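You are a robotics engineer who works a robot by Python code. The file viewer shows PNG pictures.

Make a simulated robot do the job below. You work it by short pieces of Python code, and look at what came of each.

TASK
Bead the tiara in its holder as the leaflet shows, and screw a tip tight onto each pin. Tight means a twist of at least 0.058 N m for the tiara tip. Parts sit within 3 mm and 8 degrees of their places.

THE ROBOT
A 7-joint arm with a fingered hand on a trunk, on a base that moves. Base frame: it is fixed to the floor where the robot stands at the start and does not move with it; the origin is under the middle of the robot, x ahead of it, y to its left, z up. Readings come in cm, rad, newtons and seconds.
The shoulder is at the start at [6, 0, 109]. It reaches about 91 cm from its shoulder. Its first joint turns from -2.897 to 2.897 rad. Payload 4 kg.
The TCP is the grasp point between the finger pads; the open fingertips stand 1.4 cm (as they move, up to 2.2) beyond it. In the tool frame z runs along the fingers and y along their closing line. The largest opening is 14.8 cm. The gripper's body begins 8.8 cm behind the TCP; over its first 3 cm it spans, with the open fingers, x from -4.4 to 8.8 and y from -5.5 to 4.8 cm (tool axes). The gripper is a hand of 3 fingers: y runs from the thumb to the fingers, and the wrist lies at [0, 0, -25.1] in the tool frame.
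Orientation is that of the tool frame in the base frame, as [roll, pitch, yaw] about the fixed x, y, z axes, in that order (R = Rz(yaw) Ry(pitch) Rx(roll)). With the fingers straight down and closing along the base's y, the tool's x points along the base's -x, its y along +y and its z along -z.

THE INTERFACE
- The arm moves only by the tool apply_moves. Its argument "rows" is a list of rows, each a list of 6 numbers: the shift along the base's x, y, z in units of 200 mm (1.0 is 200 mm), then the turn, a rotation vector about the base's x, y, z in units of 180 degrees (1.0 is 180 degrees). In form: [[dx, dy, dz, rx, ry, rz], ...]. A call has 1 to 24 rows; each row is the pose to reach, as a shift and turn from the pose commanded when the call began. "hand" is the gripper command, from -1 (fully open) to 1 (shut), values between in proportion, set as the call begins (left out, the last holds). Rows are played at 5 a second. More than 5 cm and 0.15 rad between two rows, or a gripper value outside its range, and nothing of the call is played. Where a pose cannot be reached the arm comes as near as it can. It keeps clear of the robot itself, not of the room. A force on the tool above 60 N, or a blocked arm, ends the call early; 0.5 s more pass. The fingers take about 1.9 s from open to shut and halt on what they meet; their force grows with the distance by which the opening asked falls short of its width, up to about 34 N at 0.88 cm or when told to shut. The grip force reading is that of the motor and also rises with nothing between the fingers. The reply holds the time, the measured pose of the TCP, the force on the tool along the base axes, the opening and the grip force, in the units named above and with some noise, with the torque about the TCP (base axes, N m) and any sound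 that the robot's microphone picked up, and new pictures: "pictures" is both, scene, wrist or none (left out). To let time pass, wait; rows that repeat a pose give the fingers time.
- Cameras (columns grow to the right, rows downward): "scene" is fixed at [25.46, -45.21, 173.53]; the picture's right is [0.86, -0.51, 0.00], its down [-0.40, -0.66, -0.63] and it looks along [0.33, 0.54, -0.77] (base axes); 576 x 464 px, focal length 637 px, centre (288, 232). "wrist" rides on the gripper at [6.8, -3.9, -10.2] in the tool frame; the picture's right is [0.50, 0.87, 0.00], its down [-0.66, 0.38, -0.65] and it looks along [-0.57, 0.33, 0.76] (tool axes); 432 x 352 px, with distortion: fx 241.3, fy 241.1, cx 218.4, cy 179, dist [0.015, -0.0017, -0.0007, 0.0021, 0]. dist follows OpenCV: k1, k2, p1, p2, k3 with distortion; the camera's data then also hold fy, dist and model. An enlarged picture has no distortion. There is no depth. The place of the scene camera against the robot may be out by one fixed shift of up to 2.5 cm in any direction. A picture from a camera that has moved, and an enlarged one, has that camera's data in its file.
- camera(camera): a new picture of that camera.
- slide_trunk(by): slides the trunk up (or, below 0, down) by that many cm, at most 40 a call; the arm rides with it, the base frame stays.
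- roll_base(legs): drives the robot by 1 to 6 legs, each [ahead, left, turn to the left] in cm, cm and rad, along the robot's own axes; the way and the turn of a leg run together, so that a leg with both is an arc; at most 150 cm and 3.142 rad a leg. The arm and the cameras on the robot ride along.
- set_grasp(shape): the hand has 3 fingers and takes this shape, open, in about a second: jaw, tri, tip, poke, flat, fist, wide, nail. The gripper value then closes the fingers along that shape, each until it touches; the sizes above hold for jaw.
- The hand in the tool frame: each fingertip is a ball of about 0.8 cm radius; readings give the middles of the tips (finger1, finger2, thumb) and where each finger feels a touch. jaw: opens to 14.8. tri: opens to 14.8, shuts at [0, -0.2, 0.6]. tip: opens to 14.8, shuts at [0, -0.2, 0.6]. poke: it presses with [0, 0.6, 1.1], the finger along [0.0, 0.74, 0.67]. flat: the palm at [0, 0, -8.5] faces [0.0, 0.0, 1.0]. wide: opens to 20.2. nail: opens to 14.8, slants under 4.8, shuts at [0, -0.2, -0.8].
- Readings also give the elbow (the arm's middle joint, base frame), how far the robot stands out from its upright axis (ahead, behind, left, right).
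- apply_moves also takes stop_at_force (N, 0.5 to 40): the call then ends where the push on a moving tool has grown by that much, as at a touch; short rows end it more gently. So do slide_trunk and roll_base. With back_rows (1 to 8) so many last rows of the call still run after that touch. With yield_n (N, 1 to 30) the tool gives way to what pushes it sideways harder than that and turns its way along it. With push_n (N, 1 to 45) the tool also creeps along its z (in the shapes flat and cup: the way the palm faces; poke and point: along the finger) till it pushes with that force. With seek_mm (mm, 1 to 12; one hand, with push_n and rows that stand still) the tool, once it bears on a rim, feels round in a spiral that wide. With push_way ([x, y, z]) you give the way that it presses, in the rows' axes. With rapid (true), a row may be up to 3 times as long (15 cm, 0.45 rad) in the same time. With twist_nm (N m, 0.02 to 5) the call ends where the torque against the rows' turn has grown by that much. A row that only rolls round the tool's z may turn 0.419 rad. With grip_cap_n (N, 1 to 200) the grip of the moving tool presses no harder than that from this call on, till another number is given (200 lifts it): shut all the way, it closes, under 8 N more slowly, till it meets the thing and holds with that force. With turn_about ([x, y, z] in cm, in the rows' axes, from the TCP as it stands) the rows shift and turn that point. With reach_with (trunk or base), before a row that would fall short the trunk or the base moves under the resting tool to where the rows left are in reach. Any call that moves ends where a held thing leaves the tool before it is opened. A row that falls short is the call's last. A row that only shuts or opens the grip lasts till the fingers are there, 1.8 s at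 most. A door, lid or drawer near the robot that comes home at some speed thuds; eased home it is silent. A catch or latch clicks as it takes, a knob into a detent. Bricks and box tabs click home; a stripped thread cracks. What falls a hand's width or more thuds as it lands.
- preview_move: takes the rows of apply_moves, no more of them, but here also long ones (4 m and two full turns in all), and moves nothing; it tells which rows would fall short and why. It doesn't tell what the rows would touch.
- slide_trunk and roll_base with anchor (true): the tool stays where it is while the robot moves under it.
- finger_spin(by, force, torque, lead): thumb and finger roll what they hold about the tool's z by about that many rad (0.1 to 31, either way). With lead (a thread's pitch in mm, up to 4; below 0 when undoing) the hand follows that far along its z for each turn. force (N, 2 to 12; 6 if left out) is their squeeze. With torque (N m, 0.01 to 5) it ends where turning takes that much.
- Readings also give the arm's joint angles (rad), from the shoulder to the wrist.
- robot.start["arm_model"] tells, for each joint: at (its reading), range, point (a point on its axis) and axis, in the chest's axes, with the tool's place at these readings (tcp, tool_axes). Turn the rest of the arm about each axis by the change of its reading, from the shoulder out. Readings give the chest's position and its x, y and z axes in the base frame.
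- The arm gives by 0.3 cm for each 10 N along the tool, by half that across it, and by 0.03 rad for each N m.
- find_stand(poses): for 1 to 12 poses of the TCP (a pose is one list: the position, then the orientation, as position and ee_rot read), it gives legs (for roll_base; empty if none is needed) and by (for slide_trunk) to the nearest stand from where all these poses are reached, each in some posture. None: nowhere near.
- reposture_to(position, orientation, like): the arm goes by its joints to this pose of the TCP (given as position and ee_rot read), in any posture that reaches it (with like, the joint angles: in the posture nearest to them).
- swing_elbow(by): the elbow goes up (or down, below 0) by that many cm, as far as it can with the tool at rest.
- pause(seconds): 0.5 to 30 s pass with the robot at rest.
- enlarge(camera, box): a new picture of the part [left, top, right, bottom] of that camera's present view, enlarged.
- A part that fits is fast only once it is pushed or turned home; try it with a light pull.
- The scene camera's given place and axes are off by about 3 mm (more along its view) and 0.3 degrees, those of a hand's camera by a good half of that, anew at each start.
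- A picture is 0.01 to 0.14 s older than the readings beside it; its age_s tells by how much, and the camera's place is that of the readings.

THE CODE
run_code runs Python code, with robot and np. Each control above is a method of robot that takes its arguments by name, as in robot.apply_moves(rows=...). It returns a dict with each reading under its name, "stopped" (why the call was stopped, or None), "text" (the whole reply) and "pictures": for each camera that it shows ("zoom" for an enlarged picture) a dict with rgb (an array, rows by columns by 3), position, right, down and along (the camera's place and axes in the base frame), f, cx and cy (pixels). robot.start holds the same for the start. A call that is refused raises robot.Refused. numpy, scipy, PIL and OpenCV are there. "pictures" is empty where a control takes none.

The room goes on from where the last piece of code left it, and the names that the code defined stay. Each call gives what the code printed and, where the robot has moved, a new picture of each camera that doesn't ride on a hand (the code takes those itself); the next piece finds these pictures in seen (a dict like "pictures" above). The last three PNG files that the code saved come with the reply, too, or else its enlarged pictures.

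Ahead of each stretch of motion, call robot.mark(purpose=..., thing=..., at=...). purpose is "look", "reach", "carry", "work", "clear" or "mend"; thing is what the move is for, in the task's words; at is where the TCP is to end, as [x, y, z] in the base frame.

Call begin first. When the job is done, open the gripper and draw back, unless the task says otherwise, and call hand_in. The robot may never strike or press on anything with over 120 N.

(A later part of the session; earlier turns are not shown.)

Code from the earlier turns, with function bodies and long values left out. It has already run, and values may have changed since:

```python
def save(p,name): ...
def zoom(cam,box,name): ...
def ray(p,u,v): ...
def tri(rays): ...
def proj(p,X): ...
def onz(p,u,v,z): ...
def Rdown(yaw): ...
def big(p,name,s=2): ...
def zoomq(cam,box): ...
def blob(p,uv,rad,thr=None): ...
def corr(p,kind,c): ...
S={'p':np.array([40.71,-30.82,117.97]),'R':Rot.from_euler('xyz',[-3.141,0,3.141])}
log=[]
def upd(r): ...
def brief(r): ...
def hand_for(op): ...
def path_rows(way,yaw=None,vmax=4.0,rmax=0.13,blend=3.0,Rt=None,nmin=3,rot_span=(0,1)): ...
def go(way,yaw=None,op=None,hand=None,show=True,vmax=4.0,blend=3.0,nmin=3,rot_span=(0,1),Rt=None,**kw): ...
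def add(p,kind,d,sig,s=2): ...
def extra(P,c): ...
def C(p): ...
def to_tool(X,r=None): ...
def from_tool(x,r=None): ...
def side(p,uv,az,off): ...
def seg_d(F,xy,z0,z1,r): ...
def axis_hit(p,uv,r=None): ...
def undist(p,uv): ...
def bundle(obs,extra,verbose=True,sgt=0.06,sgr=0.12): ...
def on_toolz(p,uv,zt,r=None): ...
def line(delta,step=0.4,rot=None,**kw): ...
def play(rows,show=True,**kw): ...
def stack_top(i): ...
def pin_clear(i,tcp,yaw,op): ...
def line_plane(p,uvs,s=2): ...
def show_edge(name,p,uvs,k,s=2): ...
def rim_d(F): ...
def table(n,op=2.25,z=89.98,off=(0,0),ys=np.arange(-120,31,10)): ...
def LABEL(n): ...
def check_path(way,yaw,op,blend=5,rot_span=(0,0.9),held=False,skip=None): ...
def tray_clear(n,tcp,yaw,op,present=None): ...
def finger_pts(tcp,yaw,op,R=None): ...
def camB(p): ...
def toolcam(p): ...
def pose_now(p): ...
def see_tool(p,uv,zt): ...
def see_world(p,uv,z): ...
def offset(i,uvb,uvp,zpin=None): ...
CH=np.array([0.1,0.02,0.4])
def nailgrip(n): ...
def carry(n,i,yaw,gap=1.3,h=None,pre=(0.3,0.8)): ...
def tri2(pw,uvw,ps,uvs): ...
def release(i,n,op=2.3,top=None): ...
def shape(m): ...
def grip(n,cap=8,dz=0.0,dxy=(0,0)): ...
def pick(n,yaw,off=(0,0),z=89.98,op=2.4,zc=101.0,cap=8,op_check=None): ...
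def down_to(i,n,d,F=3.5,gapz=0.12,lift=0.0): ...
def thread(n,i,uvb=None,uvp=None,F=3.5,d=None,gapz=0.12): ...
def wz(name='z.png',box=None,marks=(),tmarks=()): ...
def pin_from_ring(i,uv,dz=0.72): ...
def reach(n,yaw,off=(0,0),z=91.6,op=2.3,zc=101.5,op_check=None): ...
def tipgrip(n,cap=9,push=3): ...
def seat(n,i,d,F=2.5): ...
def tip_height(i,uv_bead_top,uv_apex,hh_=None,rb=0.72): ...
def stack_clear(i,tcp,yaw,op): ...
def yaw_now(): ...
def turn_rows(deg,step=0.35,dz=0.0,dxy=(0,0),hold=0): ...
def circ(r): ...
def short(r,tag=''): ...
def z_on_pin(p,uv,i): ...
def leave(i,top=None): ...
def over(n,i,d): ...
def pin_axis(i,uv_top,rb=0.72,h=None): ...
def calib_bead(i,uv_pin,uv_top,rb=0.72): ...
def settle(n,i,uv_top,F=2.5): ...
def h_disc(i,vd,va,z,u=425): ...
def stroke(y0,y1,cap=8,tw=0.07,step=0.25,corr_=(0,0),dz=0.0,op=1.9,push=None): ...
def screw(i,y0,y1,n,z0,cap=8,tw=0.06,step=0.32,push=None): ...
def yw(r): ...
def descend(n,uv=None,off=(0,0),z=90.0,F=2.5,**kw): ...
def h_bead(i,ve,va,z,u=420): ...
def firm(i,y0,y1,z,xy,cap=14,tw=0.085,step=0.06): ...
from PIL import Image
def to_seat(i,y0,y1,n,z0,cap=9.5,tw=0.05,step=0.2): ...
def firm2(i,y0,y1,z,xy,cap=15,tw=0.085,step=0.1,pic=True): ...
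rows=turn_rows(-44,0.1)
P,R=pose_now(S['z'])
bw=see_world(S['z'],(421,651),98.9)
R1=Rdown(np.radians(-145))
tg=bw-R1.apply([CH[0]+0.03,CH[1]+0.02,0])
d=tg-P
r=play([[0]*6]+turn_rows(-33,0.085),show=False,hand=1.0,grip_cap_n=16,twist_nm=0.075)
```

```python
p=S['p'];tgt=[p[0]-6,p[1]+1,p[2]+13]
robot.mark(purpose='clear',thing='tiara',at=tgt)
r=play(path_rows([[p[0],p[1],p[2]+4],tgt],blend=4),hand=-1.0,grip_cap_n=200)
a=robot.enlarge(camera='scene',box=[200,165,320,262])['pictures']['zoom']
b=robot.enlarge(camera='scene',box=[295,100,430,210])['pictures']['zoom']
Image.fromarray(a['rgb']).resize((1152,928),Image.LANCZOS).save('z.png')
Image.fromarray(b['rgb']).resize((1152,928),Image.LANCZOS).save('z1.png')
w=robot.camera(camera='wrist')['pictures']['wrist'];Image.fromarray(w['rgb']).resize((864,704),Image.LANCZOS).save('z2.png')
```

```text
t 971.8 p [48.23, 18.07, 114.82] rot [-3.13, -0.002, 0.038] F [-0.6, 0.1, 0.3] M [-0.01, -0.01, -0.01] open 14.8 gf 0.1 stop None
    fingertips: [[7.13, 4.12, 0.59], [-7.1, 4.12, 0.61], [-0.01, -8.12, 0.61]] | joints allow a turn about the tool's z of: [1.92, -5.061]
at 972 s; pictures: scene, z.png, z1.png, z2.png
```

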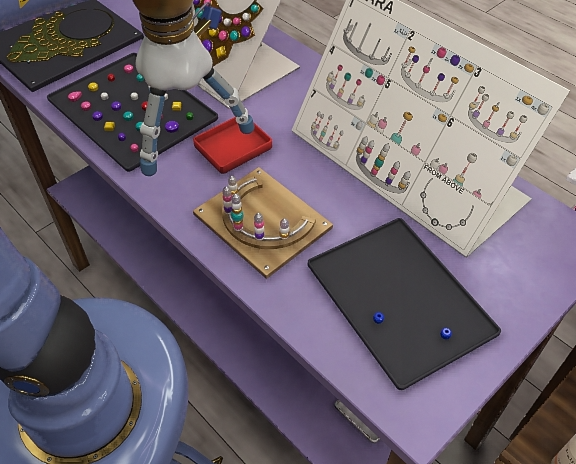

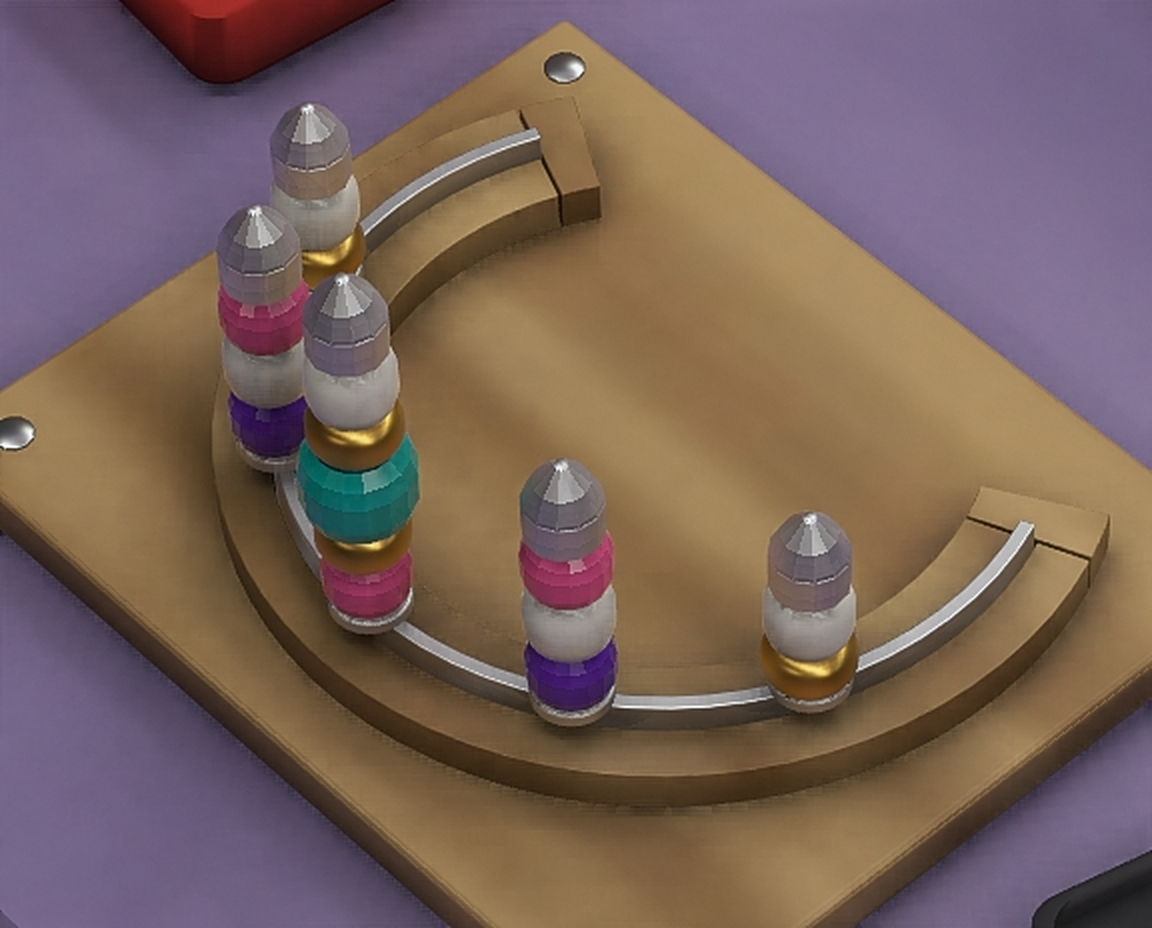

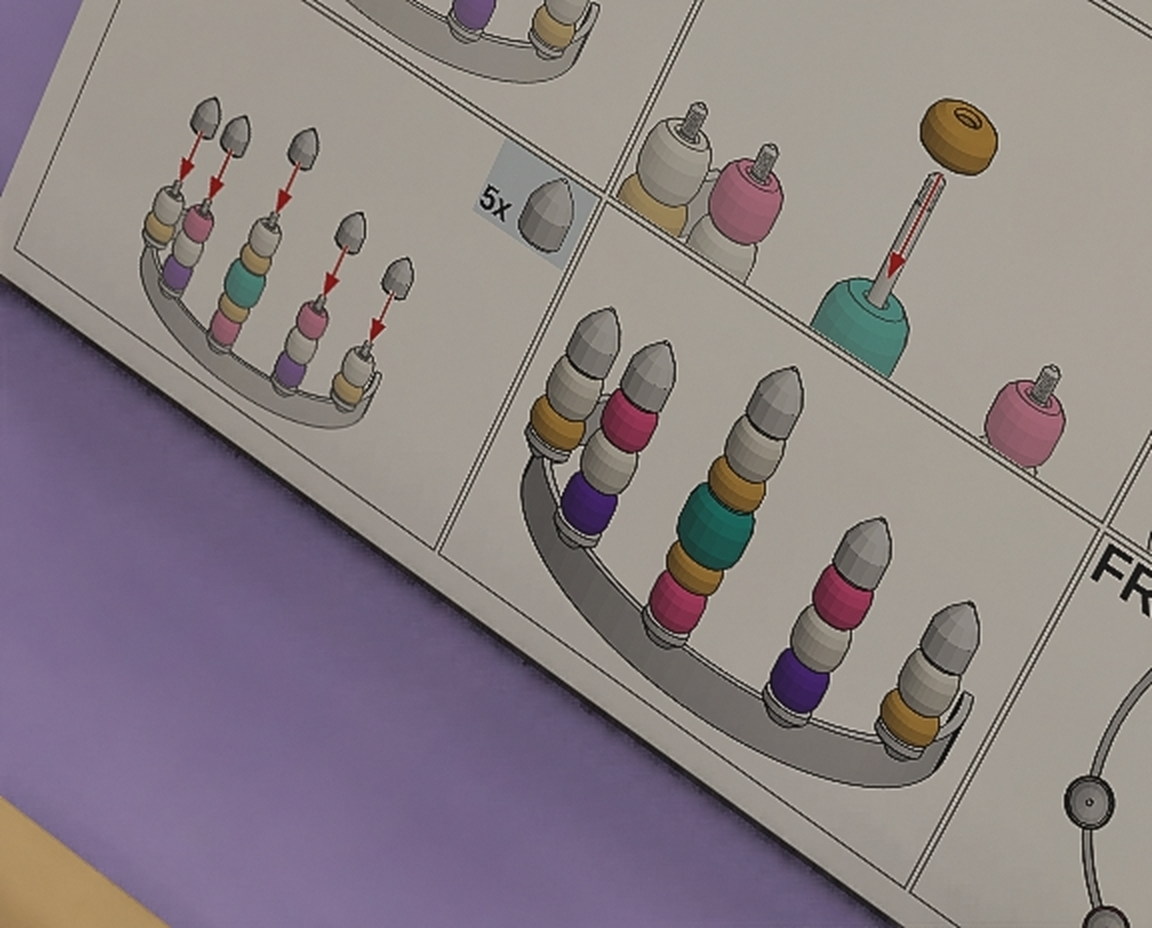

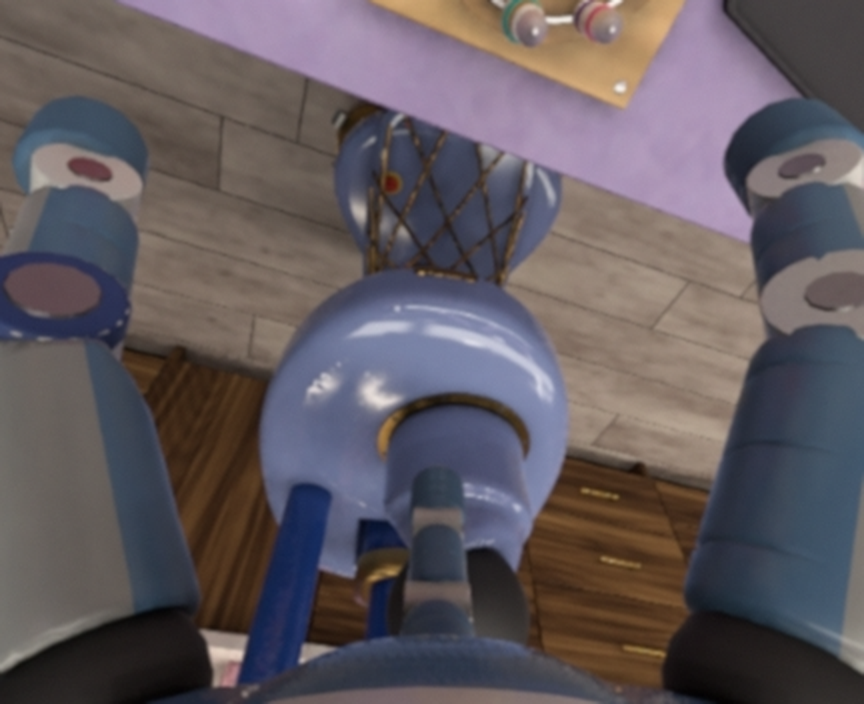

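```python
s0=robot.start['pictures']['scene']['rgb'];s1=robot.camera(camera='scene')['pictures']['scene']['rgb']
Image.fromarray(np.hstack([s0,s1])).resize((1728,696),Image.LANCZOS).save('z.png')
d=np.abs(s0.astype(int)-s1.astype(int)).max(2)
Image.fromarray(np.clip(d*3,0,255).astype(np.uint8)).resize((1152,928)).save('z1.png')
print([(x['time'],l) for x in log for l in x['text'].split('\n') if any(w in l for w in ('sound','crack','thud','heard'))], max(np.linalg.norm(x['force']) for x in log))
```

```text
[] 11.090536506409418
at 972 s; pictures: z.png, z1.png
```

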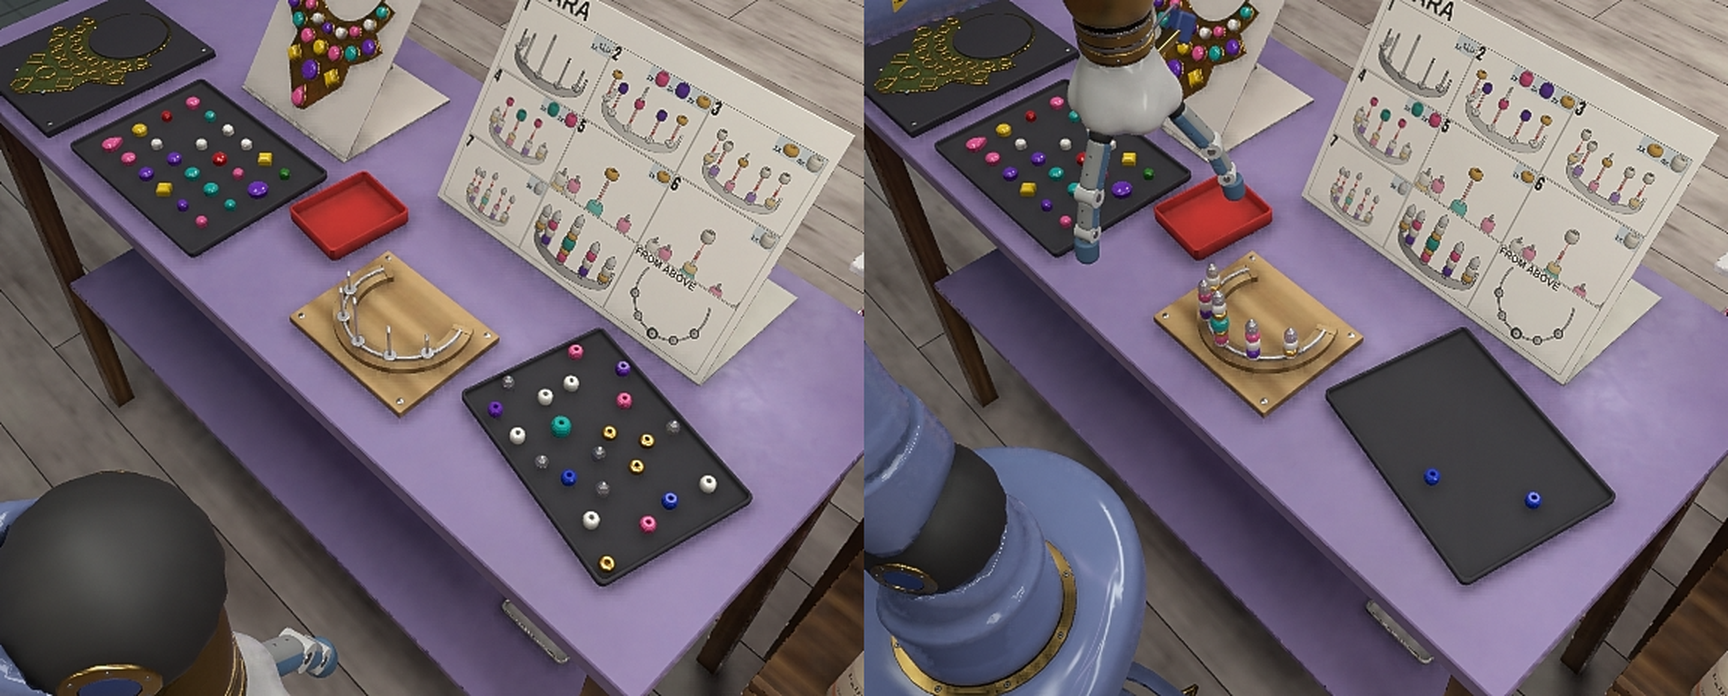

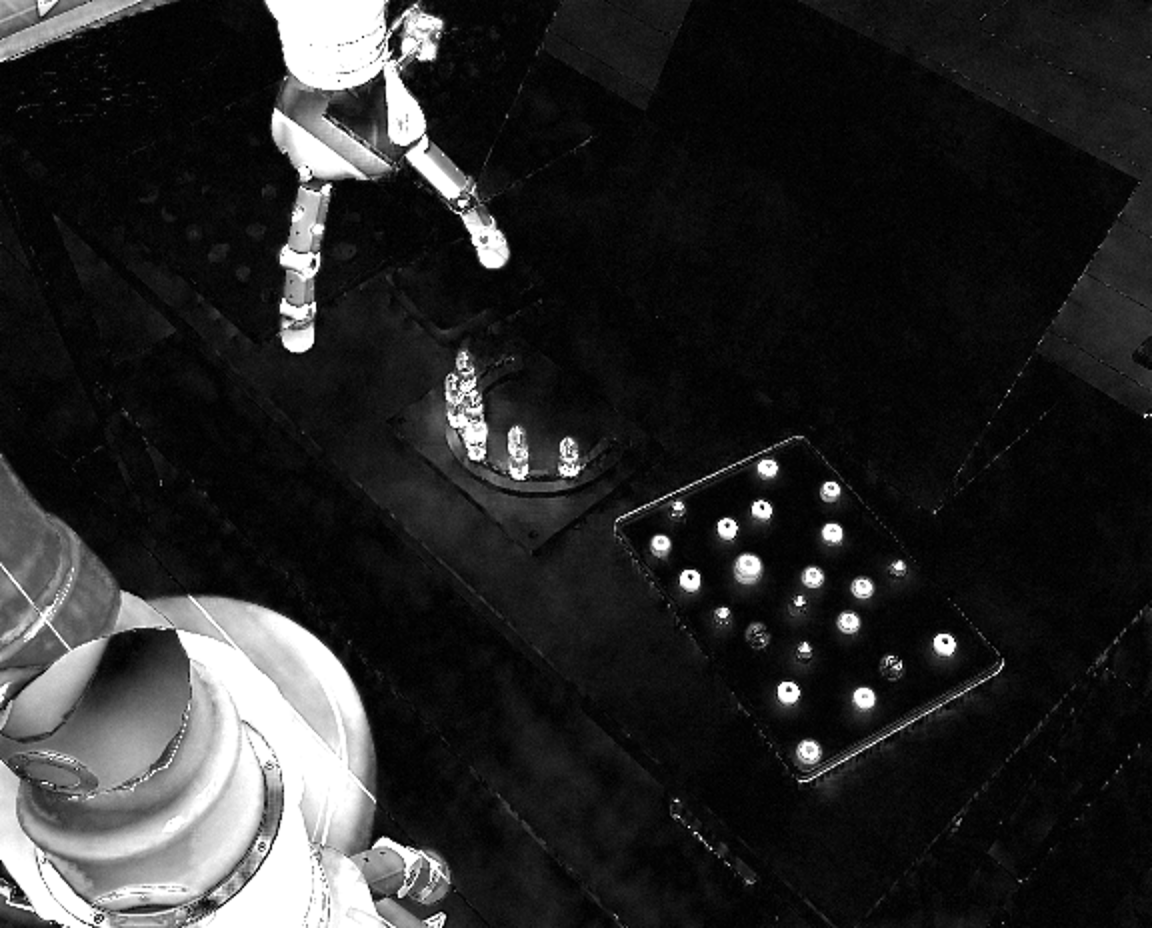

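Request:
hand_in()

```text
Handed in.
```

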